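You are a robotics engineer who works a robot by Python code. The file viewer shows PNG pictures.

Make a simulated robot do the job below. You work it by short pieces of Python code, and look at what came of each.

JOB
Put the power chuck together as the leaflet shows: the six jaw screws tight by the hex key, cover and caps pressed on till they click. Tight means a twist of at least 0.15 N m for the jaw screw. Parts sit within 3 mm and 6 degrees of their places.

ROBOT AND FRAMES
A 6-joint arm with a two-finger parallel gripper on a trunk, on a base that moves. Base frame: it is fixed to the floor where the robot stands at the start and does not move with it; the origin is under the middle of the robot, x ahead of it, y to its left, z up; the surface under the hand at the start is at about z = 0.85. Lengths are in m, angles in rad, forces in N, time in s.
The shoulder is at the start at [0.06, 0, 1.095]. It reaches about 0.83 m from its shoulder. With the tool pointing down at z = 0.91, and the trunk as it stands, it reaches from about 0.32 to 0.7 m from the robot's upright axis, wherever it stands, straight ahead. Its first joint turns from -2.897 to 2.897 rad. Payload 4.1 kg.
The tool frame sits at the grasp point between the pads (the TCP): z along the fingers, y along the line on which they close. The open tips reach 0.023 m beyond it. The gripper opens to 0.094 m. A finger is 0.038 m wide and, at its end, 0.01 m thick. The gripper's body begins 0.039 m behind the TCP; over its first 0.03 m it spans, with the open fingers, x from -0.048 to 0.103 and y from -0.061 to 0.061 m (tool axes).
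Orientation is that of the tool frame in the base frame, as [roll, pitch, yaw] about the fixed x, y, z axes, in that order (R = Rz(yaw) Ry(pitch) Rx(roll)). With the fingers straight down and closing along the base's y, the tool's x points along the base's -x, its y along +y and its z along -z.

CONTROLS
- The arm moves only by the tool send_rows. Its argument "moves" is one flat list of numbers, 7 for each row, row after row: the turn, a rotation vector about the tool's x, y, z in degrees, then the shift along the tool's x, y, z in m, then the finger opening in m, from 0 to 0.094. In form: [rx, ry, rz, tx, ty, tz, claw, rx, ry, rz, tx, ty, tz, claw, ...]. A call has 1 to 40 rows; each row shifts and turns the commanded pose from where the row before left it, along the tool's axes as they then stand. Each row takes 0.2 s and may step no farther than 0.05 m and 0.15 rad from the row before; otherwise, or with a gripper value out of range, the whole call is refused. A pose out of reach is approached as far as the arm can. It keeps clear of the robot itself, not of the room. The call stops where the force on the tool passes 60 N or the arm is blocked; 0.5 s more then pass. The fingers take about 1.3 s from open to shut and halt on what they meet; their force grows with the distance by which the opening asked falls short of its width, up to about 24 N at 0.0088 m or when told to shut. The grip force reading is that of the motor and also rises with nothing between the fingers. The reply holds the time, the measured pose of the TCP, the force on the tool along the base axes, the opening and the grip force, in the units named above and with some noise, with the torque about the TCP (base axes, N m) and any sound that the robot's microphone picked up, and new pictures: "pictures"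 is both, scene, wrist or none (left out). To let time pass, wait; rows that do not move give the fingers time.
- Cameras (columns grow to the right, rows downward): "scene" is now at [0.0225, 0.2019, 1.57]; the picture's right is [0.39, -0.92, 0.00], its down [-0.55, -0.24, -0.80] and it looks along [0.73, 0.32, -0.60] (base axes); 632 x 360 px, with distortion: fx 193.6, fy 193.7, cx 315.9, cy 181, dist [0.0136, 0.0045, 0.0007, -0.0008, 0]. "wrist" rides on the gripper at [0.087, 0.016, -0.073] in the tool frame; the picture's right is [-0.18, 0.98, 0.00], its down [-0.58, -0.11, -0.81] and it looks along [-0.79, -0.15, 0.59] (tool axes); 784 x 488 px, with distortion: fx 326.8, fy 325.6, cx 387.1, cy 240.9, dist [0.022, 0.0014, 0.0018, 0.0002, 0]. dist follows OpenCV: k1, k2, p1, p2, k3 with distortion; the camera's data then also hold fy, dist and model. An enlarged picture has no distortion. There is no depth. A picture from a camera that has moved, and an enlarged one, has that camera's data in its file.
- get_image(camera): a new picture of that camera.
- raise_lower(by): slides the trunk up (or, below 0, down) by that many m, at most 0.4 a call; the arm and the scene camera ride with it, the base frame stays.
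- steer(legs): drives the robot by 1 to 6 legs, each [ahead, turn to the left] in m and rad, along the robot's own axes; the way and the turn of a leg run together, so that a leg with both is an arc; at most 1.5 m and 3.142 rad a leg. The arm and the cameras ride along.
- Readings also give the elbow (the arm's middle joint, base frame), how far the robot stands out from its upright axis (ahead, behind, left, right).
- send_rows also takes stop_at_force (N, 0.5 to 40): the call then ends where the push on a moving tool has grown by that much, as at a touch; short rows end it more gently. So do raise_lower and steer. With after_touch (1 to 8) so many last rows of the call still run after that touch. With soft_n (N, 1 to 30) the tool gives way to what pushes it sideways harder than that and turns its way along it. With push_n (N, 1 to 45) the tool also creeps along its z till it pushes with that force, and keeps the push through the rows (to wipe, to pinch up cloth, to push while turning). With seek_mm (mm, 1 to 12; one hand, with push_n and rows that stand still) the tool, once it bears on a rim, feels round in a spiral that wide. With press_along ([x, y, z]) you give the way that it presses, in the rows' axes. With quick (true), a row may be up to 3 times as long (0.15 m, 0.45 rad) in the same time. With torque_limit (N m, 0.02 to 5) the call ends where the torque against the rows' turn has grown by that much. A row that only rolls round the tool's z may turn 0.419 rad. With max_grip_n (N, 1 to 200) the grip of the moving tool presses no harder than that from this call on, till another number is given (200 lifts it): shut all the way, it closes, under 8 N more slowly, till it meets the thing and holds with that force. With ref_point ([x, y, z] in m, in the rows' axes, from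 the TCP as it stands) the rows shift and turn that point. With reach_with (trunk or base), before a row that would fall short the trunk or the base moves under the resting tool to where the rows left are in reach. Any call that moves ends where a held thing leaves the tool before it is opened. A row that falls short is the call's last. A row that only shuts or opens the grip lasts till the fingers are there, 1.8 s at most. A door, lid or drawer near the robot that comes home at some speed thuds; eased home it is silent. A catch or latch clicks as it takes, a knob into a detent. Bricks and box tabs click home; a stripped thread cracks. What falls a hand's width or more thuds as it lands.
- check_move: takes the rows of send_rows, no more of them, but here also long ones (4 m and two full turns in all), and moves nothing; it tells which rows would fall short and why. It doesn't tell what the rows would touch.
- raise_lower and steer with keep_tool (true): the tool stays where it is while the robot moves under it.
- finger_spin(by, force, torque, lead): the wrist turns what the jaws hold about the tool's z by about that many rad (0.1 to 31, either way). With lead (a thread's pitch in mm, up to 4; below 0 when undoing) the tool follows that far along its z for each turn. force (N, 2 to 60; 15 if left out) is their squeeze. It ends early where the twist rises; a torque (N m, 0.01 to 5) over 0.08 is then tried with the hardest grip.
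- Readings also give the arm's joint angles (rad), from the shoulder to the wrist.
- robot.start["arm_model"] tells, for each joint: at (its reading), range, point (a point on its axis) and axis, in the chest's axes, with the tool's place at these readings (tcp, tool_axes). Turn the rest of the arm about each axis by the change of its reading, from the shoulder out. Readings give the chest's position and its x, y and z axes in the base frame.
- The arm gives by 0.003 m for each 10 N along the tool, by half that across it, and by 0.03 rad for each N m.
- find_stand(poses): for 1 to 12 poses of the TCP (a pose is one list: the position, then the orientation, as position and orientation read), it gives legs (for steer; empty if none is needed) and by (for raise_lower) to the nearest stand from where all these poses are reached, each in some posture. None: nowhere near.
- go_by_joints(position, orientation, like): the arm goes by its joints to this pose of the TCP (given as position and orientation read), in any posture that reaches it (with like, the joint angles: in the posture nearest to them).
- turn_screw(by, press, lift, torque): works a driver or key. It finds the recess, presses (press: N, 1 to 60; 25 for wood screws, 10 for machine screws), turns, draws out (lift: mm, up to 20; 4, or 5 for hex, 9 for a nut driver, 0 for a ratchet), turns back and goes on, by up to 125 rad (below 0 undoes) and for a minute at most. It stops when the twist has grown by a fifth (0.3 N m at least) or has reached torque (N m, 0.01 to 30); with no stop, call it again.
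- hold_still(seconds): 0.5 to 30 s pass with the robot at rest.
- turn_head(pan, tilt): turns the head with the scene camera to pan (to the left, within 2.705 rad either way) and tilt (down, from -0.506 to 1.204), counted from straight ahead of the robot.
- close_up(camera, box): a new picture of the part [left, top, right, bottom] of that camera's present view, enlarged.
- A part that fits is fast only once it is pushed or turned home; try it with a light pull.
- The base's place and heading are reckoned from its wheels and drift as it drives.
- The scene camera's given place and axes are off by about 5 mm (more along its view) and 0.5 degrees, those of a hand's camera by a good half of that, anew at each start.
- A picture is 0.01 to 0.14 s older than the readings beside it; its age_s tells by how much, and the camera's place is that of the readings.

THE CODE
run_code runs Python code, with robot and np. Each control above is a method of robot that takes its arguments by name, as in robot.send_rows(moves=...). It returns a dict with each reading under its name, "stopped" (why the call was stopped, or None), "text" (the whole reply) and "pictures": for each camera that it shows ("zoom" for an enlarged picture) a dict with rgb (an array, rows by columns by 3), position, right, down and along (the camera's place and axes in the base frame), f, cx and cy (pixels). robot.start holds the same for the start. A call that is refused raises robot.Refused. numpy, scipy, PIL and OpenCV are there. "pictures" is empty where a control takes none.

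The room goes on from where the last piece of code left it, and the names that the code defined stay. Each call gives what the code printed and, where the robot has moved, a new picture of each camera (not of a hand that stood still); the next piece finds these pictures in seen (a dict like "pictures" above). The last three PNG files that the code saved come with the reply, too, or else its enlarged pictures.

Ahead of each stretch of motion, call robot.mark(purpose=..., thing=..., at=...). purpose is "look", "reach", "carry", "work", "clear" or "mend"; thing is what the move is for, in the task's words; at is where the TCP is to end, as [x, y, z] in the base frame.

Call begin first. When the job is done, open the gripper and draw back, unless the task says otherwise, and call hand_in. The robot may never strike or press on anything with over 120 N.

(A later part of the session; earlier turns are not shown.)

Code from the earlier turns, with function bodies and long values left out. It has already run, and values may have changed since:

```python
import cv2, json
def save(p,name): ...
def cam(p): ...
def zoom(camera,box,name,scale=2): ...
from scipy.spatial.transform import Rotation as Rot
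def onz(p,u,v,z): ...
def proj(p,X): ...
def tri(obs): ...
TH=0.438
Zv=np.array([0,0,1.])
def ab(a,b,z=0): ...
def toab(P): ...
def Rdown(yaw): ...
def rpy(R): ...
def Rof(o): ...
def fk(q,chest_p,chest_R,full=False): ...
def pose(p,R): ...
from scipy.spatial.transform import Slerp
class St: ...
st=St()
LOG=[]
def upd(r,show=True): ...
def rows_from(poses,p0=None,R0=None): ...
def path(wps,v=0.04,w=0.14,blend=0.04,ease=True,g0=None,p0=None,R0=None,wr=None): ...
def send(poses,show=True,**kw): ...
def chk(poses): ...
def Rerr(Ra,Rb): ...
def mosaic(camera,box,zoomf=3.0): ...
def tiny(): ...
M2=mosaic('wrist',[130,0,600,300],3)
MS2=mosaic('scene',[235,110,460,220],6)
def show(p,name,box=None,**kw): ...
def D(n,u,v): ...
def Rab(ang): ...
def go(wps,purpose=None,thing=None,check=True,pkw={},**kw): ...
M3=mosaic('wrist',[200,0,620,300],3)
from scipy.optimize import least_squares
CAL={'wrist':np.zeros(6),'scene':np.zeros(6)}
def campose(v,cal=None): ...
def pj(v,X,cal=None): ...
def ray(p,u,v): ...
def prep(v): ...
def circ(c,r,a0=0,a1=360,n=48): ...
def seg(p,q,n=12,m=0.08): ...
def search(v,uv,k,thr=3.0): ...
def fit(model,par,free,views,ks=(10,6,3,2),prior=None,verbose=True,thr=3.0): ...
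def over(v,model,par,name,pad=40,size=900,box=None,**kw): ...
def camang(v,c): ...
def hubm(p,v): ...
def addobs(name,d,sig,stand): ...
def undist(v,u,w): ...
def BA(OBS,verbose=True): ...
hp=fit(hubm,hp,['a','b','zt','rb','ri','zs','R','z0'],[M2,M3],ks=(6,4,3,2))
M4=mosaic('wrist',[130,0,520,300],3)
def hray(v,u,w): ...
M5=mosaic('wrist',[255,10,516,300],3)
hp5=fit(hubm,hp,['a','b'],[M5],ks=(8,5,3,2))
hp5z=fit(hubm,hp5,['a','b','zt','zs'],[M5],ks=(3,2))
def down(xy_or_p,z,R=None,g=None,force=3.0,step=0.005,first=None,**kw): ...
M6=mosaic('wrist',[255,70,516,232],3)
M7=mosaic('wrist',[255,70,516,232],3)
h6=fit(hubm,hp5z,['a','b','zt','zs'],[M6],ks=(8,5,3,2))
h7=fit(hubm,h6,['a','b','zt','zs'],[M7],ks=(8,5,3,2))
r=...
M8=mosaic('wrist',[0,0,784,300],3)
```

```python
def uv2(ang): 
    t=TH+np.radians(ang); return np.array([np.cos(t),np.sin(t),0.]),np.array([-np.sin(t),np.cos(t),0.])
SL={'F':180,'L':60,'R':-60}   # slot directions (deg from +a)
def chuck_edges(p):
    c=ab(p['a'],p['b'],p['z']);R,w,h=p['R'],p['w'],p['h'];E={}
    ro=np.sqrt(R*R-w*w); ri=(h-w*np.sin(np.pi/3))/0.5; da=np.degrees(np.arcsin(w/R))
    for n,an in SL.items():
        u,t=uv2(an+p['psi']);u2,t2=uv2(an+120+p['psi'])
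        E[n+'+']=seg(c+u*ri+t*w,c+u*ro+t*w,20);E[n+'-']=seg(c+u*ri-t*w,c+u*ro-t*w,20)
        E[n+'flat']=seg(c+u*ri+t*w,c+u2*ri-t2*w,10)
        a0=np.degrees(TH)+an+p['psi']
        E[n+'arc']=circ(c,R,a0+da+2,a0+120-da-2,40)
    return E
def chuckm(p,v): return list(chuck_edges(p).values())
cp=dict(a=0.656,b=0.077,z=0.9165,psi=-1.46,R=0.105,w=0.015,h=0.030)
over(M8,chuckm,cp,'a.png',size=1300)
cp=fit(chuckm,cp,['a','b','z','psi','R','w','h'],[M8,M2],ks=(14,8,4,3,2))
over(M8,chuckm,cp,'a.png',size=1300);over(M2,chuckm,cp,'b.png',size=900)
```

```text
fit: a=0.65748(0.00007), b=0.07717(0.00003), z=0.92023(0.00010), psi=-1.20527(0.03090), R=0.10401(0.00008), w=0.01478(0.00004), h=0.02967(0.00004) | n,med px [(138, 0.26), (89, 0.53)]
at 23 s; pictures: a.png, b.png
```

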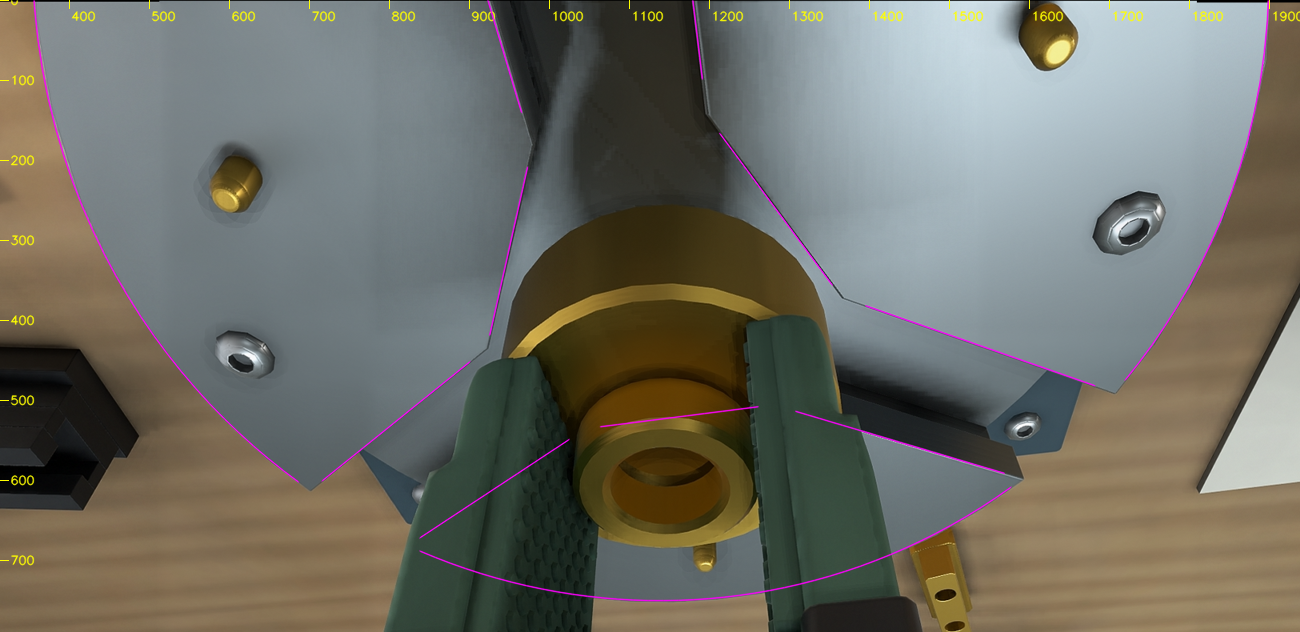

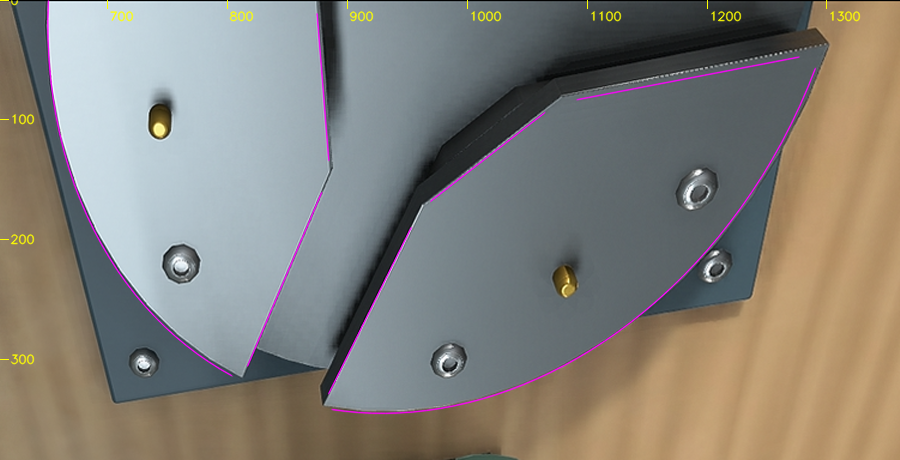

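```python
CK=['c0','c1','c2','c3','c4','c5']
def calof(q,v): return np.array([q[k] for k in CK]) if ('c0' in q and v['cam']=='wrist') else None
def fit(model,par,free,views,ks=(10,6,3,2),prior=None,verbose=True,thr=2.0,extra=None):
    par=dict(par)
    for k in ks:
        obs=[]
        for v in views:
            ob=[search(v,pj(v,L,calof(par,v)),k,thr) for L in model(par,v)]
            obs.append([np.concatenate([o[i] for o in ob]) for i in range(3)])
        def res(x,split=False):
            q=dict(par); q.update(zip(free,x)); out=[]
            for v,(e,n,ok) in zip(views,obs):
                uv=pj(v,np.concatenate(model(q,v)),calof(q,v))
                out.append((((uv-e)*n).sum(1))[ok]*v.get('wt',1))
            if split: return out
            fs=max(0.5,k/5); r_=np.concatenate(out); r_=np.sign(r_)*fs*np.sqrt(np.log1p((r_/fs)**2))
            ex=[r_]
            if prior: ex.append(np.array([(q[kk]-m)/sg for kk,(m,sg) in prior.items()]))
            if extra: ex.append(np.array(extra(q)))
            return np.concatenate(ex)
        sol=least_squares(res,[par[k_] for k_ in free],x_scale='jac')
        par.update(zip(free,sol.x))
    if verbose:
        try: sd=np.sqrt(np.diag(np.linalg.inv(sol.jac.T@sol.jac)))
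        except Exception: sd=np.full(len(free),np.nan)
        print('fit:',', '.join('%s=%.5f(%.5f)'%(k_,par[k_],s_) for k_,s_ in zip(free,sd)),'| n,med px',[(len(o),round(float(np.median(abs(o))),2) if len(o) else None) for o in res(sol.x,True)])
    return par
def over(v,model,par,name,pad=40,size=900,box=None,**kw):
    Ls=[pj(v,L,calof(par,v)) for L in model(par,v)]; a=np.concatenate(Ls);H,W=v['rgb'].shape[:2]
    if box is None: box=[max(0,a[:,0].min()-pad),max(0,a[:,1].min()-pad),min(W,a[:,0].max()+pad),min(H,a[:,1].max()+pad)]
    return show(v,name,box=box,size=size,lines=Ls,**kw)
def hubc(c,p,v):
    an=camang(v,c);Z=lambda d:c-Zv*d
    return [circ(c,p['rb']),circ(c,p['ri']),circ(Z(p['cb']),p['rb']+p['cb'],an-60,an+60,16),circ(Z(p['hs']),p['Rs'],an-70,an+70,24),circ(Z(p['hs']+p['cs']),p['Rs']+p['cs'],an-70,an+70,24)]+([circ(Z(p['hs']),p['Rs'],an+140,an+220,16)] if campose(v)[0][2]-c[2]>0.15 else [])
hd=dict(rb=0.01384,ri=0.0102,cb=0.0012,hs=0.0093,Rs=0.0267,cs=0.0015)
def hub1(p,v): return hubc(ab(p['ha'],p['hb'],p['hz']),p,v)
h3=fit(hub1,dict(hd,ha=0.9488,hb=0.06106,hz=0.88375),['ha','hb','hz']+list(hd),[M2,M3],ks=(3,2,2))
hd={k:h3[k] for k in hd}
h5=fit(hub1,dict(hd,ha=0.9671,hb=-0.0167,hz=0.8837),['ha','hb','hz'],[M5],ks=(4,3,2))
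h6=fit(hub1,h5,['ha','hb','hz'],[M6],ks=(6,4,3,2));h7=fit(hub1,h6,['ha','hb','hz'],[M7],ks=(6,4,3,2))
over(M3,hub1,h3,'a.png',size=500);over(M6,hub1,h6,'b.png',size=600);over(M7,hub1,h7,'c.png',size=600)
```

```text
fit: ha=0.94880(0.00003), hb=0.06108(0.00005), hz=0.88372(0.00010), rb=0.01384(0.00003), ri=0.01020(0.00002), cb=0.00121(0.00004), hs=0.01097(0.00008), Rs=0.02777(0.00003), cs=0.00000(0.00004) | n,med px [(169, 0.16), (176, 0.12)]
fit: ha=0.96746(0.00007), hb=-0.01672(0.00002), hz=0.88316(0.00012) | n,med px [(154, 0.2)]
fit: ha=0.96822(0.00016), hb=-0.01639(0.00005), hz=0.88258(0.00018) | n,med px [(46, 0.49)]
fit: ha=0.96883(0.00014), hb=-0.01646(0.00006), hz=0.88173(0.00016) | n,med px [(51, 0.73)]
at 23 s; pictures: a.png, b.png, c.png
```

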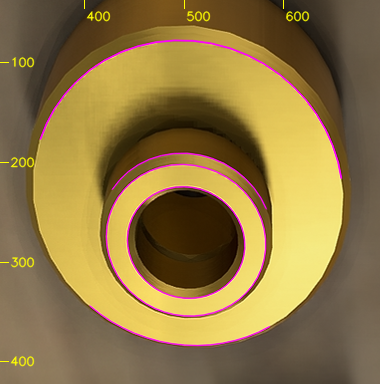

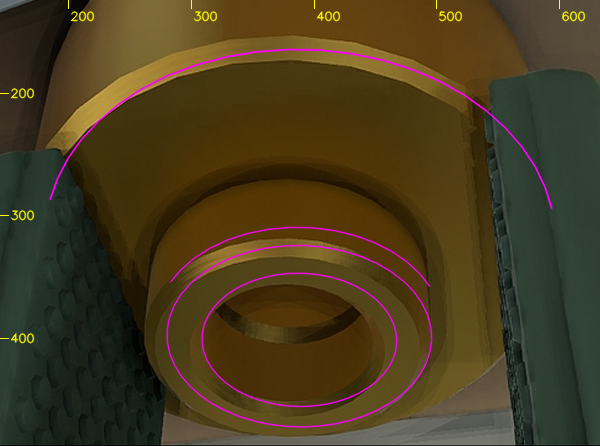

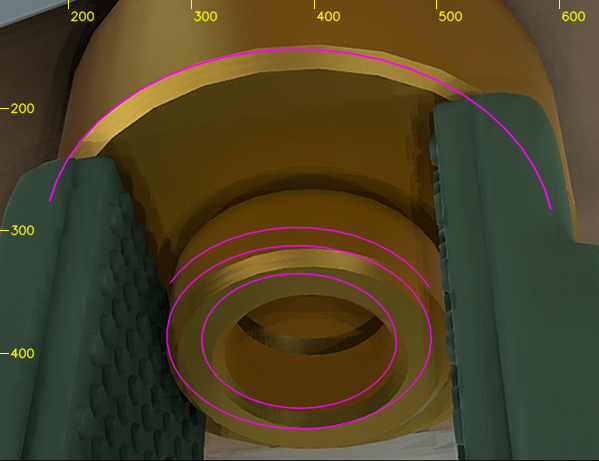

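```python
def coarse_shift(v,Ls,rad):
    prep(v)
    if 'gx' not in v:
        g=cv2.GaussianBlur(v['g'],(0,0),1.0); v['gx']=cv2.Sobel(g,cv2.CV_32F,1,0)/8; v['gy']=cv2.Sobel(g,cv2.CV_32F,0,1)/8
    uv=np.concatenate(Ls);t=np.concatenate([np.gradient(L,axis=0) for L in Ls]);t/=np.linalg.norm(t,axis=1,keepdims=True)+1e-9
    H,W=v['g'].shape[:2];d=np.arange(-rad,rad+1);DX,DY=np.meshgrid(d,d);sc=np.zeros(DX.shape)
    for (x,y),(tx,ty) in zip(uv,t):
        X=(np.round(x)+DX).astype(int);Y=(np.round(y)+DY).astype(int);ins=(X>3)&(X<W-3)&(Y>3)&(Y<H-3)
        if not ins.any(): continue
        X=X.clip(0,W-1);Y=Y.clip(0,H-1)
        gn=np.linalg.norm(-ty*v['gx'][Y,X]+tx*v['gy'][Y,X],axis=-1);gt=np.linalg.norm(tx*v['gx'][Y,X]+ty*v['gy'][Y,X],axis=-1)
        sc+=np.sqrt(np.clip(gn-gt,0,12))*ins*(~v['mask'][Y,X])
    i=np.unravel_index(np.argmax(sc),sc.shape);return np.array([DX[i],DY[i]],float)
def pre(model,par,free,v,rad=25):
    Ls=[pj(v,L,calof(par,v)) for L in model(par,v)];sh=coarse_shift(v,Ls,rad);tg=np.concatenate(Ls)+sh
    H,W=v['rgb'].shape[:2];m=(tg[:,0]>0)&(tg[:,0]<W)&(tg[:,1]>0)&(tg[:,1]<H)
    def res(x):
        q=dict(par);q.update(zip(free,x));return (pj(v,np.concatenate(model(q,v)),calof(q,v))-tg)[m].ravel()
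    s=least_squares(res,[par[k] for k in free],x_scale='jac');q=dict(par);q.update(zip(free,s.x));return q
hd.update(hs=0.0093,Rs=0.0267,cs=0.0015)
def hubc(c,p,v):
    an=camang(v,c);Z=lambda d:c-Zv*d
    return [circ(c,p['rb']),circ(c,p['ri']),circ(Z(p['cb']),p['rb']+p['cb'],an-60,an+60,16),circ(Z(p['hs']),p['Rs'],an-70,an+70,24)]+([circ(Z(p['hs']),p['Rs'],an+140,an+220,16)] if campose(v)[0][2]-c[2]>0.15 else [])
hd.update(hs=0.011,Rs=0.02777);hd.pop('cs')
for nm,v in (('5',M5),('6',M6),('7',M7)):
    q=pre(hub1,dict(hd,ha=0.9671,hb=-0.0167,hz=0.8837),['ha','hb'],v,30)
    q=fit(hub1,q,['ha','hb','hz'],[v],ks=(5,4,3,2),thr=1.2);globals()['h'+nm]=q
over(M5,hub1,h5,'a.png',size=500);over(M6,hub1,h6,'b.png',size=600);over(M7,hub1,h7,'c.png',size=600)
for v in (M5,M6,M7,M8): print(v['tp'],v['tR'].T@(v['position']-v['tp']))
```

```text
fit: ha=0.96746(0.00009), hb=-0.01672(0.00003), hz=0.88317(0.00014) | n,med px [(131, 0.18)]
fit: ha=0.96849(0.00009), hb=-0.01771(0.00003), hz=0.88362(0.00010) | n,med px [(119, 0.16)]
fit: ha=0.96960(0.00009), hb=-0.01539(0.00003), hz=0.88410(0.00010) | n,med px [(114, 0.14)]
[0.8859 0.3925 0.9342] [ 0.0899  0.0177 -0.0726]
[0.8832 0.396  0.8975] [ 0.0888  0.0161 -0.0714]
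[0.8829 0.3944 0.897 ] [ 0.0868  0.0172 -0.0721]
[0.5593 0.3476 0.9834] [ 0.0868  0.0173 -0.0731]
at 23 s; pictures: a.png, b.png, c.png
```

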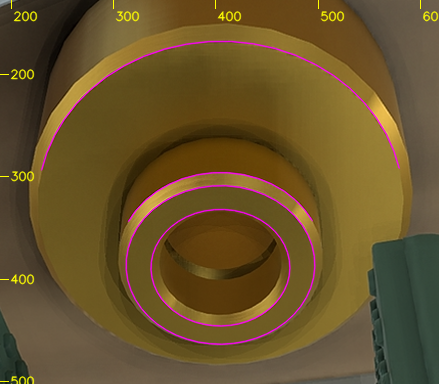

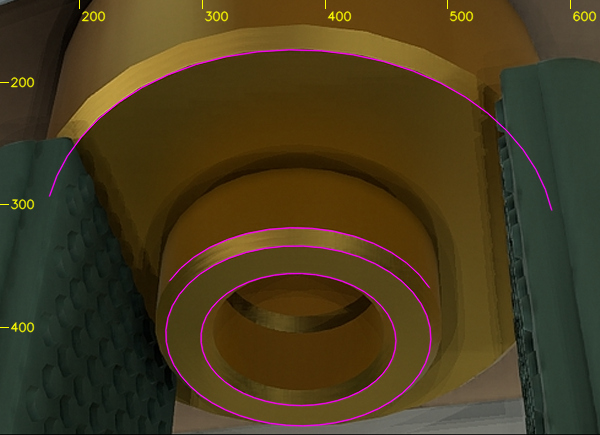

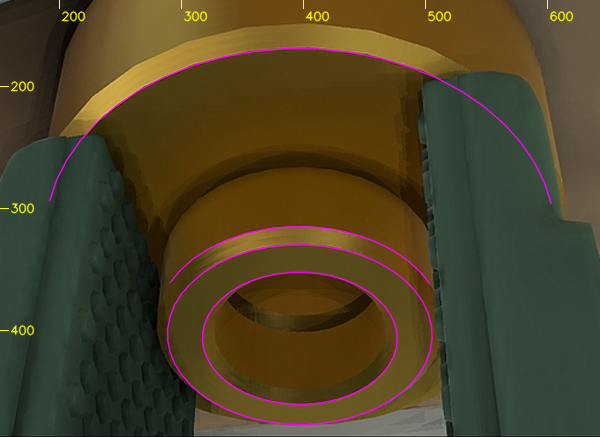

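```python
for nm in ['M2','M3','M4','M5','M6','M7','M8']:
    v=globals()[nm];Rm=np.stack([v['right'],v['down'],v['along']],1)
    print(nm,v['spread'],v['tR'].T@(v['position']-v['tp']),np.degrees(Rot.from_matrix(v['tR'].T@Rm).as_rotvec()).round(2))
print(cam(r['pictures']['wrist']))
for i in range(3):
    g=robot.get_image(camera='wrist');print(g['text'],g['pictures']['wrist']['position'],g['pictures']['wrist']['along'],[k for k in g])
print(M8['position'],M8['along'])
for l in LOG[-6:]:
    p_,R_=fk(l['joint angles'],np.array(l['chest position']),np.array(l['chest axes']).T);print(l['t'],l['position'],p_,((p_-l['position'])*1000).round(1),l['chest position'],l['chest axes'],l['joint angles'])
```

```text
M2 [0. 0. 0.] [ 0.0879  0.0196 -0.0731] [-38.83 -46.82  92.3 ]
M3 [0. 0. 0.] [ 0.0843  0.0167 -0.0735] [-38.79 -46.8   92.34]
M4 [0. 0. 0.] [ 0.0871  0.0167 -0.0725] [-38.67 -46.69  92.32]
M5 [0. 0. 0.] [ 0.0899  0.0177 -0.0726] [-38.92 -46.76  92.36]
M6 [0. 0. 0.] [ 0.0888  0.0161 -0.0714] [-38.68 -46.79  92.29]
M7 [0. 0. 0.] [ 0.0868  0.0172 -0.0721] [-38.88 -46.84  92.3 ]
M8 [0. 0. 0.] [ 0.0868  0.0173 -0.0731] [-38.91 -46.75  92.31]
Traceback (most recent call last):
  File "code30", line 5, in <module>
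    print(cam(r['pictures']['wrist']))
              ~~~~~~~~~~~~~^^^^^^^^^
KeyError: 'wrist'
at 23 s; pictures: none, as the robot has not moved
```

```python
for i in range(3):
    g=robot.get_image(camera='wrist');print(g['text'],g['pictures']['wrist']['position'],g['pictures']['wrist']['along'],[k for k in g])
print(M8['position'],M8['along'],seen['wrist']['position'])
for l in LOG[-9:]:
    p_,R_=fk(l['joint angles'],np.array(l['chest position']),np.array(l['chest axes']).T);print(l['t'],l['position'],p_,((p_-l['position'])*1000).round(1),l['chest position'],l['chest axes'][0],l['robot x, y, heading'],l['joint angles'])
for nm in ['M2','M3','M4','M5','M6','M7','M8']:
    v=globals()[nm];l=[l for l in LOG if np.allclose(l['position'],v['tp'])][0]
    p_,R_=fk(l['joint angles'],np.array(l['chest position']),np.array(l['chest axes']).T)
    print(nm,R_.T@(v['position']-p_))
```

```text
taken [0.4732 0.3265 1.0563] [ 0.7819  0.2025 -0.5896] ['stopped', 'text', 'taken', 'pictures']
taken [0.4732 0.3265 1.0563] [ 0.7819  0.2025 -0.5896] ['stopped', 'text', 'taken', 'pictures']
taken [0.4732 0.3265 1.0563] [ 0.7819  0.2025 -0.5896] ['stopped', 'text', 'taken', 'pictures']
[0.4732 0.3265 1.0563] [ 0.7819  0.2025 -0.5896] [0.4732 0.3265 1.0563]
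4.8 [0.4503, 0.0299, 1.1693] [0.452  0.0306 1.1692] [ 1.7  0.7 -0.1] [0.0015, 0.0009, 1.0944] [1.0, 0.0, 0.0] [-0.0045, -0.0009, -0.004] [-0.077, 0.072, 0.0, 1.775, -0.002, 1.3, -1.491]
5.9 [0.4506, 0.0303, 1.2085] [0.4494 0.0309 1.2089] [-1.2  0.6  0.4] [-0.0008, 0.0013, 1.1347] [1.0, 0.0, 0.0] [-0.0045, -0.0009, -0.004] [-0.077, 0.072, 0.0, 1.777, -0.002, 1.299, -1.489]
9.2 [0.6397, 0.3291, 1.2106] [0.6384 0.328  1.2109] [-1.3 -1.1  0.3] [0.2421, 0.1131, 1.1356] [0.9085, 0.4179, 0.0008] [0.2424, 0.1129, 0.428] [-0.077, 0.07, 0.0, 1.777, -0.002, 1.3, -1.489]
11.8 [0.826, 0.4518, 0.9724] [0.8243 0.4537 0.974 ] [-1.7  1.9  1.6] [0.2426, 0.1133, 1.1356] [0.9085, 0.418, 0.0] [0.2421, 0.1128, 0.428] [-0.108, 1.07, 0.0, 0.916, 0.0, 1.154, -1.466]
13.4 [0.8325, 0.4592, 0.9109] [0.8322 0.4585 0.9116] [-0.3 -0.7  0.7] [0.2426, 0.1134, 1.1355] [0.9085, 0.418, 0.0] [0.2421, 0.1128, 0.428] [-0.108, 1.229, 0.0, 0.803, 0.0, 1.112, -1.471]
16.7 [0.8859, 0.3925, 0.9342] [0.8844 0.3939 0.9342] [-1.5  1.4 -0. ] [0.2431, 0.1138, 1.1342] [0.9085, 0.418, -0.0002] [0.2421, 0.1128, 0.428] [0.021, 1.288, 0.0, 0.614, 0.0, 1.241, -0.028]
19.1 [0.8832, 0.396, 0.8975] [0.8814 0.3961 0.8957] [-1.8  0.1 -1.8] [0.2429, 0.1137, 1.1341] [0.9085, 0.418, 0.0001] [0.2422, 0.1128, 0.428] [0.016, 1.358, 0.0, 0.595, 0.0, 1.192, -0.023]
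20.0 [0.8829, 0.3944, 0.897] [0.8821 0.3957 0.8964] [-0.8  1.3 -0.6] [0.2429, 0.1137, 1.1342] [0.9085, 0.4179, 0.0] [0.2421, 0.1128, 0.428] [0.017, 1.358, 0.0, 0.593, 0.0, 1.192, -0.024]
22.8 [0.5593, 0.3476, 0.9834] [0.5592 0.3482 0.9833] [-0.1  0.6 -0.1] [0.2429, 0.1138, 1.1341] [0.9085, 0.418, 0.0] [0.2422, 0.1128, 0.428] [-0.243, 0.283, 0.0, 2.286, 0.002, 0.571, 0.236]
M2 [ 0.0875  0.0178 -0.0728]
M3 [ 0.0867  0.016  -0.0719]
M4 [ 0.0866  0.016  -0.0717]
M5 [ 0.0892  0.0157 -0.0727]
M6 [ 0.0873  0.0153 -0.0731]
M7 [ 0.0865  0.0157 -0.0728]
M8 [ 0.087   0.0168 -0.073 ]
at 23 s; pictures: none, as the robot has not moved
```

```python
MS=[M2,M3,M4,M5,M6,M7,M8]
def Rm_(v): return np.stack([v['right'],v['down'],v['along']],1)
RTC=Rot.from_matrix([v['tR'].T@Rm_(v) for v in MS]).mean().as_matrix();PTC=np.array([0.087,0.0163,-0.0728])
def fuse(v,l,pc=None,Rc=None):
    if 'raw' not in v: v['raw']=(np.array(v['position']),Rm_(v),np.array(l['position']),Rof(l['orientation']))
    cp_,cR,mp,mR=v['raw']
    fp,fR=fk(l['joint angles'],np.array(l['chest position']),np.array(l['chest axes']).T)
    R=Rot.from_matrix([cR@RTC.T,mR]).mean().as_matrix()
    ps=[cp_-R@PTC,mp,fp];ws=[1,1,0.7]
    if pc is not None: ps.append(pc);ws.append(1.0)
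    p=np.average(ps,axis=0,weights=ws);setpose(v,p,R);v['est']=np.array(ps);return v
def setpose(v,p,R):
    v['tp'],v['tR']=p,R;v['position']=p+R@PTC;C=R@RTC;v['right'],v['down'],v['along']=C[:,0],C[:,1],C[:,2]
for v in MS:
    l=[l for l in LOG if np.allclose(l['position'],v['raw'][2] if 'raw' in v else v['tp'])][0];fuse(v,l)
for i,v in enumerate(MS): v['id']='v%d'%(i+2)
def vshift(p,v): return np.array([p.get(v['id']+k,0) for k in 'xyz'])
def vrot(p,v): return Rot.from_rotvec([p.get(v['id']+'r'+k,0) for k in 'xyz']).as_matrix()
def joint(p,v):
    Ls=[]
    if v['id'] in('v2','v8'): Ls+=chuckm(p,v)
    if v['id'] in('v2','v3'): Ls+=hubc(ab(p['ha'],p['hb'],p['hz']),p,v)
    if v['id'] in('v5','v6'): Ls+=hubc(ab(p['ga'],p['gb'],p['hz']),p,v)
    if v['id']=='v7': Ls+=hubc(v['tp']+v['tR']@[p['ix'],0,p['iz']],p,v); return Ls
    s=vshift(p,v);Rv=vrot(p,v);return [(L-v['tp'])@Rv.T+v['tp']+s for L in Ls]
par=dict(cp,**hd,ha=0.9488,hb=0.0611,hz=0.8837,ga=0.969,gb=-0.017,ix=-0.002,iz=0.013,**dict(zip(CK,CAL['wrist'])))
par.update(R=0.105,z=0.919,w=0.015,h=0.030)
VS=[M2,M3,M5,M6,M8]
for v in VS:
    for k in ['x','y','z','rx','ry','rz']: par[v['id']+k]=0.
    par=pre(joint,par,[v['id']+'x',v['id']+'y'],v,25)
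    par=fit(joint,par,[v['id']+k for k in ['x','y','z']+(['rx','ry','rz'] if v['id'] in('v2','v8') else [])],[v],ks=(6,4,2),thr=1.2,prior={v['id']+k:(0,0.004) for k in ['x','y','z','rx','ry','rz']})
```

```text
fit: v2x=0.00236(0.00041), v2y=-0.00061(0.00069), v2z=0.00124(0.00030), v2rx=-0.00058(0.00233), v2ry=0.00227(0.00103), v2rz=0.00577(0.00062) | n,med px [(288, 0.25)]
fit: v3x=0.00049(0.00002), v3y=-0.00097(0.00008), v3z=0.00006(0.00016) | n,med px [(152, 0.11)]
fit: v5x=0.00012(0.00009), v5y=-0.00016(0.00003), v5z=-0.00049(0.00014) | n,med px [(133, 0.2)]
fit: v6x=0.00036(0.00009), v6y=-0.00012(0.00003), v6z=0.00043(0.00010) | n,med px [(119, 0.17)]
fit: v8x=0.00070(0.00008), v8y=-0.00032(0.00008), v8z=-0.00023(0.00005), v8rx=-0.00038(0.00072), v8ry=-0.00381(0.00088), v8rz=-0.00129(0.00071) | n,med px [(143, 0.43)]
at 23 s; pictures: none, as the robot has not moved
```

```python
par=pre(joint,par,['ix'],M7,20)
prior={v['id']+k:(0,0.0005) for v in VS for k in 'xyz'};prior.update({v['id']+'r'+k:(0,0.0008) for v in VS for k in 'xyz'})
prior.update({k:(0,s) for k,s in zip(CK,[.005]*3+[.003]*3)})
for v in MS: v['wt']=0.7
free=['a','b','z','psi','w','h','ha','hb','hz','ga','gb','hs','Rs','rb','ri']+list(prior)
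ex=lambda q:[(q['hz']-q['hs']-0.874)/0.0008,(q['rb']+q['cb']-0.015)/0.0002]
par=fit(joint,par,free,VS,ks=(3,2),thr=1.2,prior=prior,extra=ex)
par=pre(joint,par,['ix'],M7,20)
q7=fit(lambda p,v:hubc(v['tp']+v['tR']@[p['ix'],p['iy'],p['iz']],p,v),pre(lambda p,v:hubc(v['tp']+v['tR']@[p['ix'],p['iy'],p['iz']],p,v),dict(par,iy=0),['ix','iy'],M7,20),['ix','iy','iz'],[M7],ks=(5,3,2),thr=1.2)
q8=fit(lambda p,v:hubc(v['tp']+v['tR']@[p['ix'],p['iy'],p['iz']],p,v),q7,['ix','iy','iz'],[M8],ks=(5,3,2),thr=1.2)
over(M8,joint,par,'a.png',size=1300);over(M2,joint,par,'b.png',size=1300)
```

```text
fit: a=0.65890(0.00052), b=0.07488(0.00056), z=0.91969(0.00104), psi=-1.17003(0.17290), w=0.01483(0.00004), h=0.02998(0.00007), ha=0.95028(0.00065), hb=0.06047(0.00073), hz=0.88497(0.00078), ga=0.96979(0.00069), gb=-0.01881(0.00067), hs=0.01103(0.00010), Rs=0.02761(0.00010), rb=0.01376(0.00005), ri=0.01014(0.00004), v2x=-0.00004(0.00044), v2y=0.00011(0.00045), v2z=0.00029(0.00037), v3x=0.00003(0.00044), v3y=-0.00009(0.00046), v3z=0.00018(0.00033), v5x=-0.00031(0.00036), v5y=-0.00006(0.00036), v5z=-0.00038(0.00031), v6x=0.00031(0.00036), v6y=0.00006(0.00036), v6z=0.00016(0.00034), v8x=0.00001(0.00050), v8y=-0.00002(0.00050), v8z=-0.00028(0.00040), v2rx=0.00023(0.00076), v2ry=0.00022(0.00073), v2rz=-0.00003(0.00072), v3rx=-0.00007(0.00079), v3ry=-0.00004(0.00079), v3rz=-0.00000(0.00080), v5rx=0.00002(0.00079), v5ry=0.00001(0.00079), v5rz=0.00000(0.00080), v6rx=-0.00004(0.00079), v6ry=0.00007(0.00079), v6rz=0.00000(0.00080), v8rx=-0.00006(0.00073), v8ry=0.00001(0.00075), v8rz=0.00008(0.00072), c0=0.00382(0.00120), c1=-0.00360(0.00237), c2=-0.00145(0.00196), c3=0.00053(0.00070), c4=0.00028(0.00086), c5=-0.00129(0.00074) | n,med px [(290, 0.11), (152, 0.08), (133, 0.13), (120, 0.14), (139, 0.16)]
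fit: ix=-0.00327(0.00012), iy=-0.00061(0.00004), iz=0.01139(0.00013) | n,med px [(115, 0.13)]
fit: ix=-0.00314(0.00012), iy=-0.00059(0.00004), iz=0.01125(0.00014) | n,med px [(113, 0.11)]
at 23 s; pictures: a.png, b.png
```

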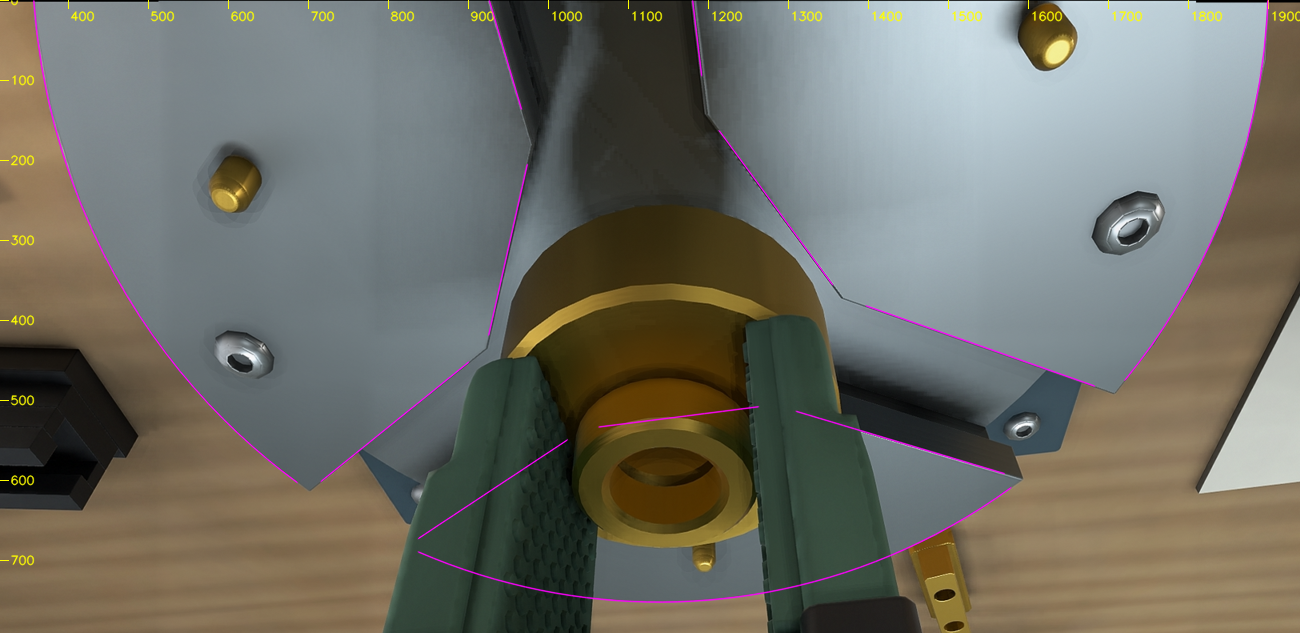

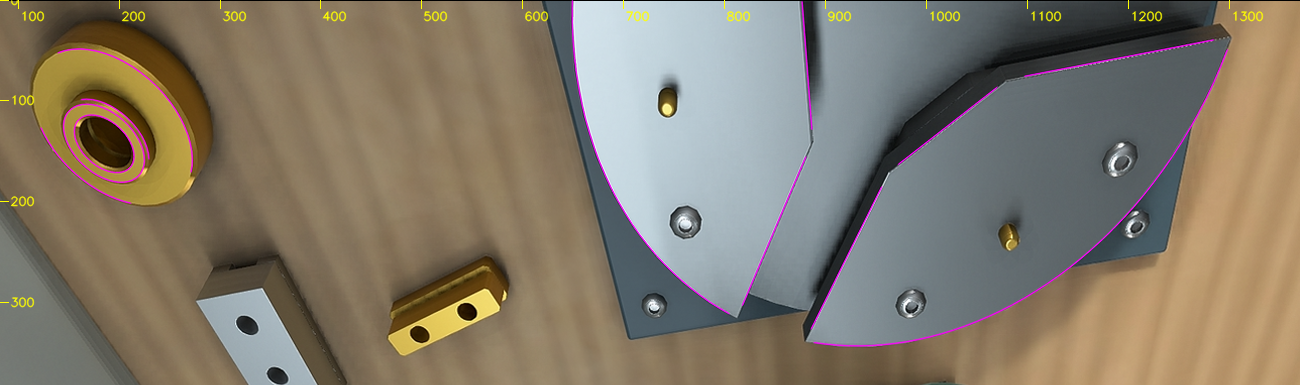

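```python
par.update(ix=q7['ix'],iz=q7['iz'],c3=par['c3']-0.0004)
par=fit(joint,par,free+['ix','iz'],VS+[M7],ks=(5,3,2),thr=1.2,prior=prior,extra=ex,verbose=False)
CAL['wrist']=np.array([par[k] for k in CK]);print(CAL['wrist'],{k:round(par[k],5) for k in ['a','b','z','psi','w','h','ix','iz','hz','hs','Rs']})
hd={k:par[k] for k in hd};cp={k:par[k] for k in cp}
def hubh(p,v): return hubc(v['tp']+v['tR']@[p['ix'],p['iy'],p['iz']],p,v)
q8=fit(hubh,dict(hd,ix=par['ix'],iy=0,iz=par['iz']),['ix','iy','iz'],[M8],ks=(4,3,2),thr=1.2)
c8=fit(chuckm,cp,['a','b','z','psi'],[M8],ks=(4,3,2))
# from now on: keep the commanded pose as the estimate, fuse it with the readings at each view
def upd(r,show=True,cmd=None):
    st.r=r; mp,mR=np.array(r['position']),Rof(r['orientation'])
    fp,_=fk(r['joint angles'],np.array(r['chest position']),np.array(r['chest axes']).T)
    st.mp=(mp+0.7*fp)/1.7; st.mR=mR
    if cmd is None: st.p,st.R=st.mp,mR
    else: st.p,st.R=cmd
    LOG.append({k:v for k,v in r.items() if k!='pictures'})
    if show:
        extra=[l for l in r['text'].split('\n') if not any(l.startswith(k) for k in ('t:','position','orientation','contact_force','torque:','gripper_','joint angles','elbow','trunk travel','robot x','stands out','chest ','head pan','joints allow','stopped'))]
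        print('t',r['t'],'ab',toab(st.mp),'F',toab(r['contact_force']).round(1),'T',toab(r['torque']).round(2),'w',r['gripper_width'],'gf',r['gripper_force'],'|',(r['stopped'] or '')[:110],extra or '')
    return r
def send(poses,show=True,**kw):
    for i in range(0,len(poses),40):
        ch=poses[i:i+40]
        r=robot.send_rows(moves=rows_from(ch),**kw)
        st.grip=ch[-1][2]
        free_=any(k in kw for k in ('push_n','soft_n','seek_mm'))
        upd(r,show,cmd=None if (r['stopped'] or free_) else (np.array(ch[-1][0]),ch[-1][1]))
        if r['stopped']: break
    return r
def go(wps,purpose=None,thing=None,check=True,pkw={},**kw):
    ps=path(wps,**pkw)
    if check:
        t=robot.check_move(moves=rows_from(ps[:40]))['text']
        if 'every row is in reach' not in t: print('CHECK:',t); raise RuntimeError('reach')
    if purpose: robot.mark(purpose=purpose,thing=thing,at=[float(x) for x in wps[-1][0]])
    r=send(ps,**kw)
    print('   meas-cmd mm',(toab(st.mp-wps[-1][0])*1000).round(1),'deg',Rerr(wps[-1][1],st.mR).round(2),'q',r['joint angles'])
    return r
NV=[9]
def look(box=(0,0,784,300),zf=3):
    v=mosaic('wrist',box,zf);fuse(v,st.r,pc=st.p if np.linalg.norm(st.p-st.mp)<0.002 else None);v['id']='v%d'%NV[0];NV[0]+=1
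    st.p,st.R=v['tp'].copy(),v['tR'].copy();return v
st.p,st.R=M8['tp'].copy(),M8['tR'].copy()
R=Rab(180);tgt=ab(c8['a'],c8['b'])-R@[q8['ix'],q8['iy'],0];print(toab(tgt),toab(st.p))
robot.mark(purpose='carry',thing='hub',at=[float(tgt[0]),float(tgt[1]),0.945])
r=down(tgt,0.938,R,0.0,force=3.0,step=0.004,first=2)
```

```text
[ 0.0032 -0.005  -0.0001  0.0012 -0.0001 -0.0014] {'a': np.float64(0.65854), 'b': np.float64(0.07527), 'z': np.float64(0.9195), 'psi': np.float64(-1.28734), 'w': np.float64(0.01485), 'h': np.float64(0.03004), 'ix': np.float64(-0.00295), 'iz': np.float64(0.01145), 'hz': np.float64(0.88495), 'hs': np.float64(0.011), 'Rs': np.float64(0.02758)}
fit: ix=-0.00284(0.00013), iy=0.00001(0.00004), iz=0.01133(0.00014) | n,med px [(112, 0.11)]
fit: a=0.65878(0.00005), b=0.07546(0.00003), z=0.91922(0.00006), psi=-1.28076(0.03495) | n,med px [(138, 0.15)]
[0.6559 0.0754 0.    ] [0.6541 0.0781 0.9835]
t 24.6 ab [0.6561 0.075  0.9655] F [ 0.4 -0.4 -4.8] T [-0.01  0.02  0.  ] w 0.0294 gf 23.6 | stopped in row 7: the force on the tool changed by as much as was asked; the commanded pose now lies on the ro
at 25 s; pictures: scene, wrist
```

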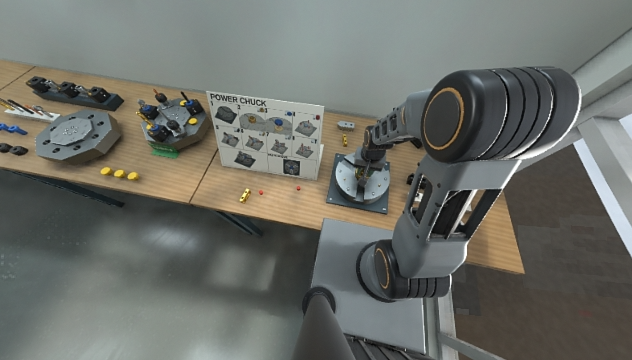

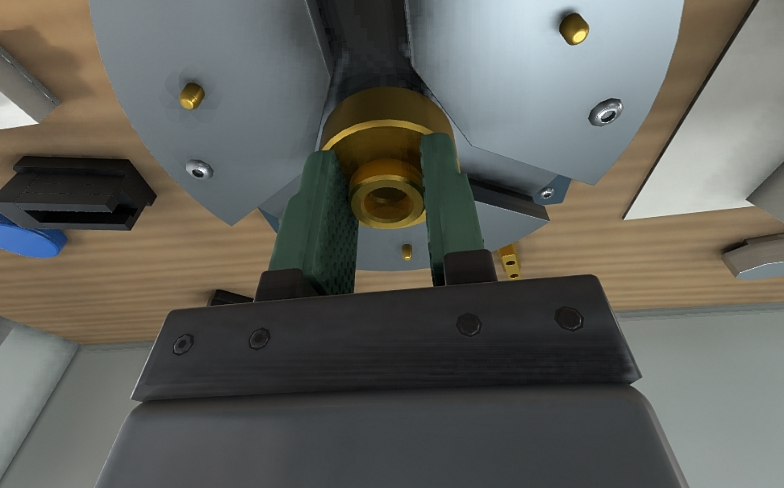

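```python
def locchuck(v,init=None,rad=15,free=('a','b','z','psi'),model=None):
    q=pre(model or chuckm,init or cp,['a','b'],v,rad);return fit(model or chuckm,q,list(free),[v],ks=(5,3,2))
M9=look((60,0,720,300))
c9=locchuck(M9)
q9=fit(hubh,q8,['ix','iy','iz'],[M9],ks=(4,3,2),thr=1.2)
hc=M9['tp']+M9['tR']@[q9['ix'],q9['iy'],q9['iz']]
print('hub-chuck mm',((toab(hc)-[c9['a'],c9['b'],c9['z']])*1000).round(2),toab(M9['est'][0]),[toab(e) for e in M9['est']])
over(M9,lambda p,v:chuckm(c9,v)+hubh(q9,v)+[circ(hc-Zv*0.035,0.028),circ(hc-Zv*0.034,0.029)],c9,'a.png',box=[650,100,1350,750],size=1000,gamma=0.7)
```

```text
fit: a=0.65846(0.00003), b=0.07506(0.00002), z=0.91949(0.00004), psi=-1.24250(0.02528) | n,med px [(140, 0.25)]
fit: ix=-0.00277(0.00009), iy=0.00002(0.00003), iz=0.01128(0.00010) | n,med px [(116, 0.16)]
hub-chuck mm [ 0.1   0.44 34.43] [0.6549 0.0766 0.9644] [array([0.6549, 0.0766, 0.9644]), array([0.6562, 0.0742, 0.9661]), array([0.6559, 0.0763, 0.9646]), array([0.6561, 0.075 , 0.9655])]
at 25 s; pictures: a.png
```

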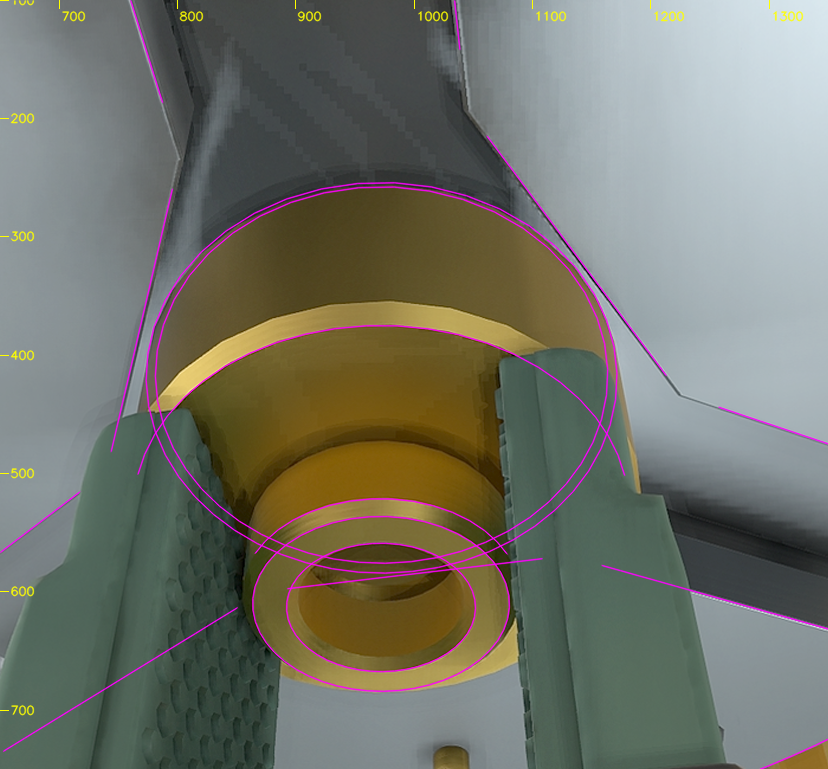

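```python
d=ab(c9['a'],c9['b'])-hc*[1,1,0]
p0=st.p+d
ps=[(p0+[0,0,0.0005],Rab(180),0.0)]+[(p0-[0,0,z],Rab(180),0.0) for z in (0.001,0.003,0.006,0.010,0.014,0.018,0.022,0.026)]
r=send(ps,stop_at_force=5.0)
```

```text
t 25.9 ab [0.6567 0.0747 0.966 ] F [-3.1  0.7 -5.3] T [-0.03  0.12 -0.02] w 0.0294 gf 23.7 | stopped in row 4: the force on the tool changed by as much as was asked; the commanded pose now lies on the ro
at 26 s; pictures: scene, wrist
```

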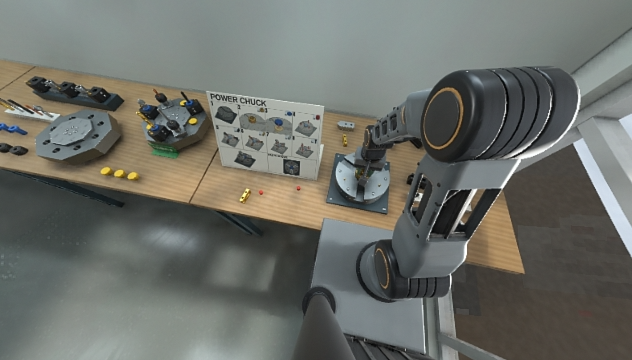

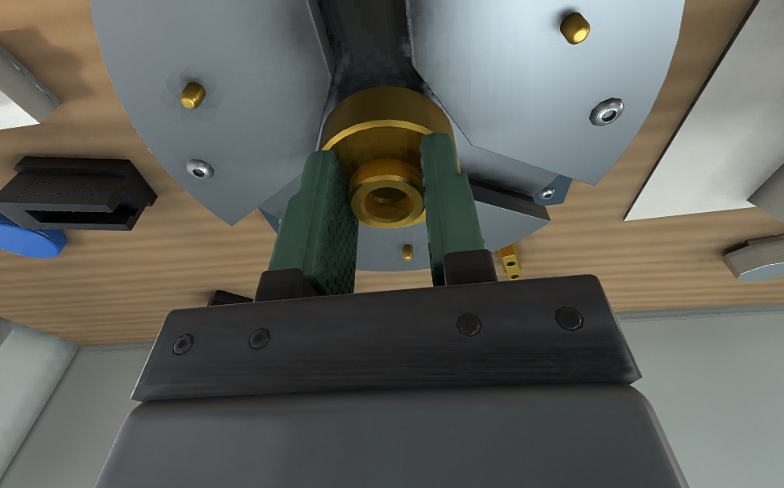

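```python
M10=look((60,0,720,300))
c10=locchuck(M10)
def hubt(p,v):
    c=v['tp']+v['tR']@[p['ix'],p['iy'],p['iz']];Rt=v['tR']@Rot.from_rotvec([p['tx'],p['ty'],0]).as_matrix()@np.diag([1,-1,-1])
    Rt=Rot.align_vectors([Rt[:,2]],[Zv])[0].as_matrix();an=camang(v,c)
    Ls=hubc(c,p,v)+[circ(c-Zv*(p['hs']+p['cs']),p['Ro'],an-60,an+60,24),circ(c-Zv*p['H'],p['Ro'],an-50,an+50,24)]
    return [(L-c)@Rt.T+c for L in Ls]
q=dict(q9,tx=0,ty=0,cs=0.002,Ro=0.0296,H=0.0335)
q10=fit(hubt,q,['ix','iy','iz','tx','ty','cs','H'],[M10],ks=(4,3,2),thr=1.0)
q10b=fit(hubh,q9,['ix','iy','iz'],[M10],ks=(4,3,2),thr=1.2)
hc=M10['tp']+M10['tR']@[q10b['ix'],q10b['iy'],q10b['iz']]
print('hub-chuck mm',((toab(hc)-[c10['a'],c10['b'],c10['z']])*1000).round(2))
over(M10,lambda p,v:chuckm(c10,v)+hubt(q10,v),c10,'a.png',box=[700,150,1300,720],size=1100,gamma=0.7)
p=zoom('scene',[345,160,381,200],'b.png',2)
```

```text
fit: a=0.65908(0.00004), b=0.07482(0.00002), z=0.91991(0.00004), psi=-1.28670(0.02682) | n,med px [(141, 0.31)]
fit: ix=-0.00291(0.00012), iy=0.00000(0.00003), iz=0.01143(0.00012), tx=-0.00180(0.00320), ty=0.00758(0.00308), cs=0.00316(0.00027), H=0.03240(0.00022) | n,med px [(142, 0.18)]
fit: ix=-0.00317(0.00011), iy=-0.00006(0.00003), iz=0.01168(0.00012) | n,med px [(115, 0.41)]
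hub-chuck mm [ 0.77  0.02 34.15]
at 26 s; pictures: a.png, b.png
```

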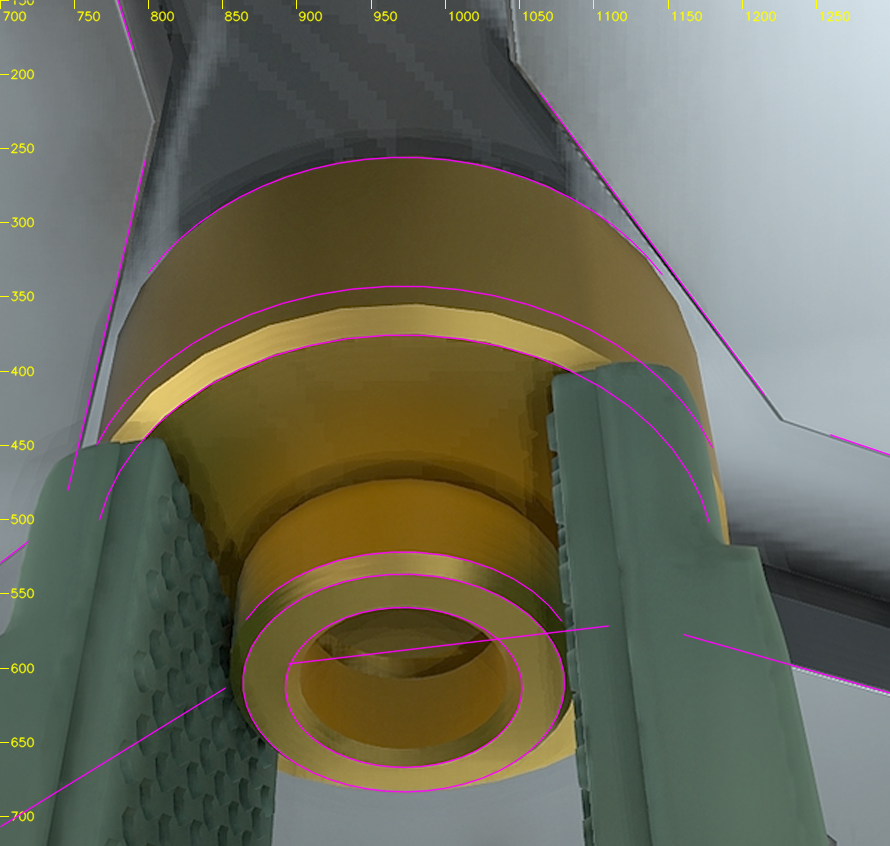

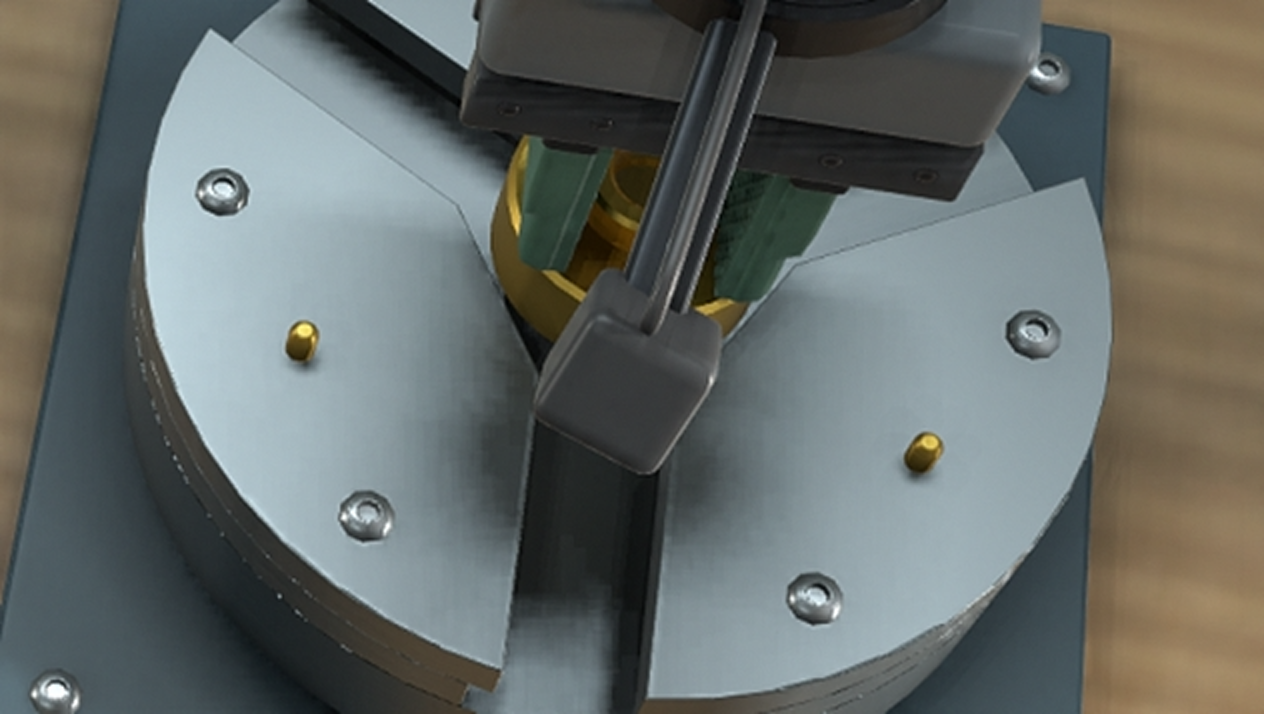

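```python
p0=st.p+ab(-0.0011,0)
r=send([(p0+[0,0,0.0003],Rab(180),0.0)])
r=send([(st.p,st.R,0.0)]*3,push_n=9,seek_mm=2)
print(r['text'])
```

```text
t 26.2 ab [0.6565 0.0747 0.9658] F [-1.3  1.  -4.4] T [ 0.02  0.   -0.02] w 0.0294 gf 24.2 |  
t 44.9 ab [0.6566 0.0741 0.9433] F [-0.7  4.1  2.9] T [-0.03 -0.03 -0.03] w 0.0291 gf 24.2 |  ['mean force: [-0.57, 0.02, 2.0]', 'the tool went since the first touch: [0.0006, -0.0008, 0.0003]']
t: 44.9
position: [0.5625, 0.3457, 0.9426]
orientation: [3.124, -0.007, -2.63]
contact_force: [-2.4, 3.4, 2.9]
mean force: [-0.57, 0.02, 2.0]
torque: [-0.01, -0.04, -0.03]
gripper_width: 0.0291
gripper_force: 24.2
joint angles: [-0.218, 0.408, 0.0, 2.279, 0.042, 0.459, 0.101]
elbow: [0.4214, 0.2355, 1.4077]
joints allow a turn about the tool's z of: [2.793, -3.142]
the tool went since the first touch: [0.0006, -0.0008, 0.0003]
trunk travel left (down, up): [-0.565, 0.025]
robot x, y, heading: [0.2421, 0.1128, 0.43]
stands out: [0.439, 0.258, 0.291, 0.268]
chest position: [0.2434, 0.1137, 1.1356]
chest axes: [[0.908, 0.419, 0.0002], [-0.419, 0.908, -0.0006], [-0.0004, 0.0004, 1.0]]
head pan, tilt: [0.199, 1.1]
at 45 s; pictures: scene, wrist
```

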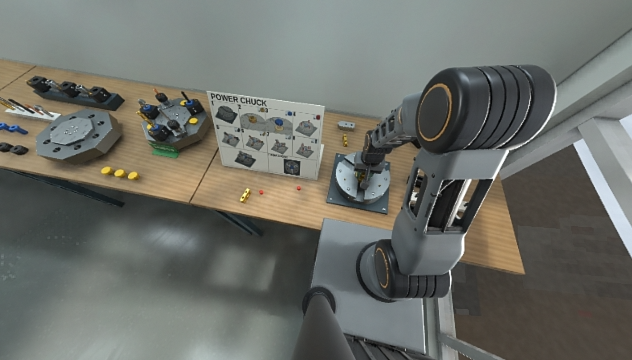

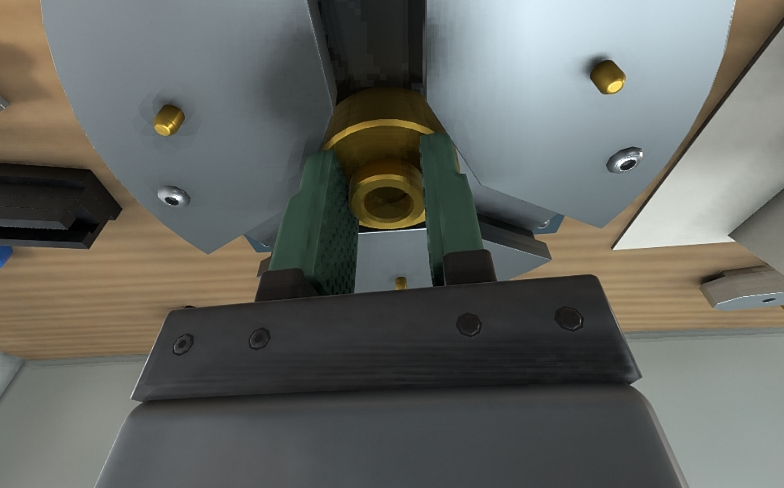

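```python
MS2['cam']='scene'
print('cover',toab(onz(MS2,1250/1.00521,399/1.00521,0.862)))
robot.mark(purpose='clear',thing='hub',at=[float(x) for x in st.p+[0,0,0.05]])
st.p=st.p+[0,0,0.001]
r=send([(st.p+[0,0,0.001],st.R,0.040)])
r=go([(st.p+[0,0,0.045],Rab(180),0.05)])
M11=look((60,0,720,300))
c11=locchuck(M11)
h11=fit(hub1,pre(hub1,dict(hd,ha=c11['a'],hb=c11['b'],hz=0.9325),['ha','hb'],M11,15),['ha','hb','hz'],[M11],ks=(4,3,2),thr=1.2)
over(M11,lambda p,v:chuckm(c11,v)+hub1(h11,v),c11,'a.png',size=1000)
```

```text
cover [ 0.7363 -0.2667  0.862 ]
t 46.5 ab [0.657  0.0741 0.943 ] F [-1.5  4.   5.2] T [-0.06  0.02 -0.03] w 0.0394 gf 0.0 |  
t 47.5 ab [0.6575 0.0725 0.9869] F [ 0.2 -0.7 -0.4] T [ 0.   -0.02 -0.03] w 0.0504 gf 0.1 |  
   meas-cmd mm [ 0.9 -1.6 -3.4] deg [-0.18  0.17 -0.25] q [-0.229, 0.281, 0.0, 2.276, 0.0, 0.586, 0.227]
fit: a=0.65940(0.00004), b=0.07414(0.00003), z=0.91982(0.00005), psi=-1.13357(0.02880) | n,med px [(142, 0.29)]
fit: ha=0.65965(0.00008), hb=0.07340(0.00003), hz=0.93156(0.00014) | n,med px [(133, 0.14)]
at 48 s; pictures: scene, wrist, a.png
```

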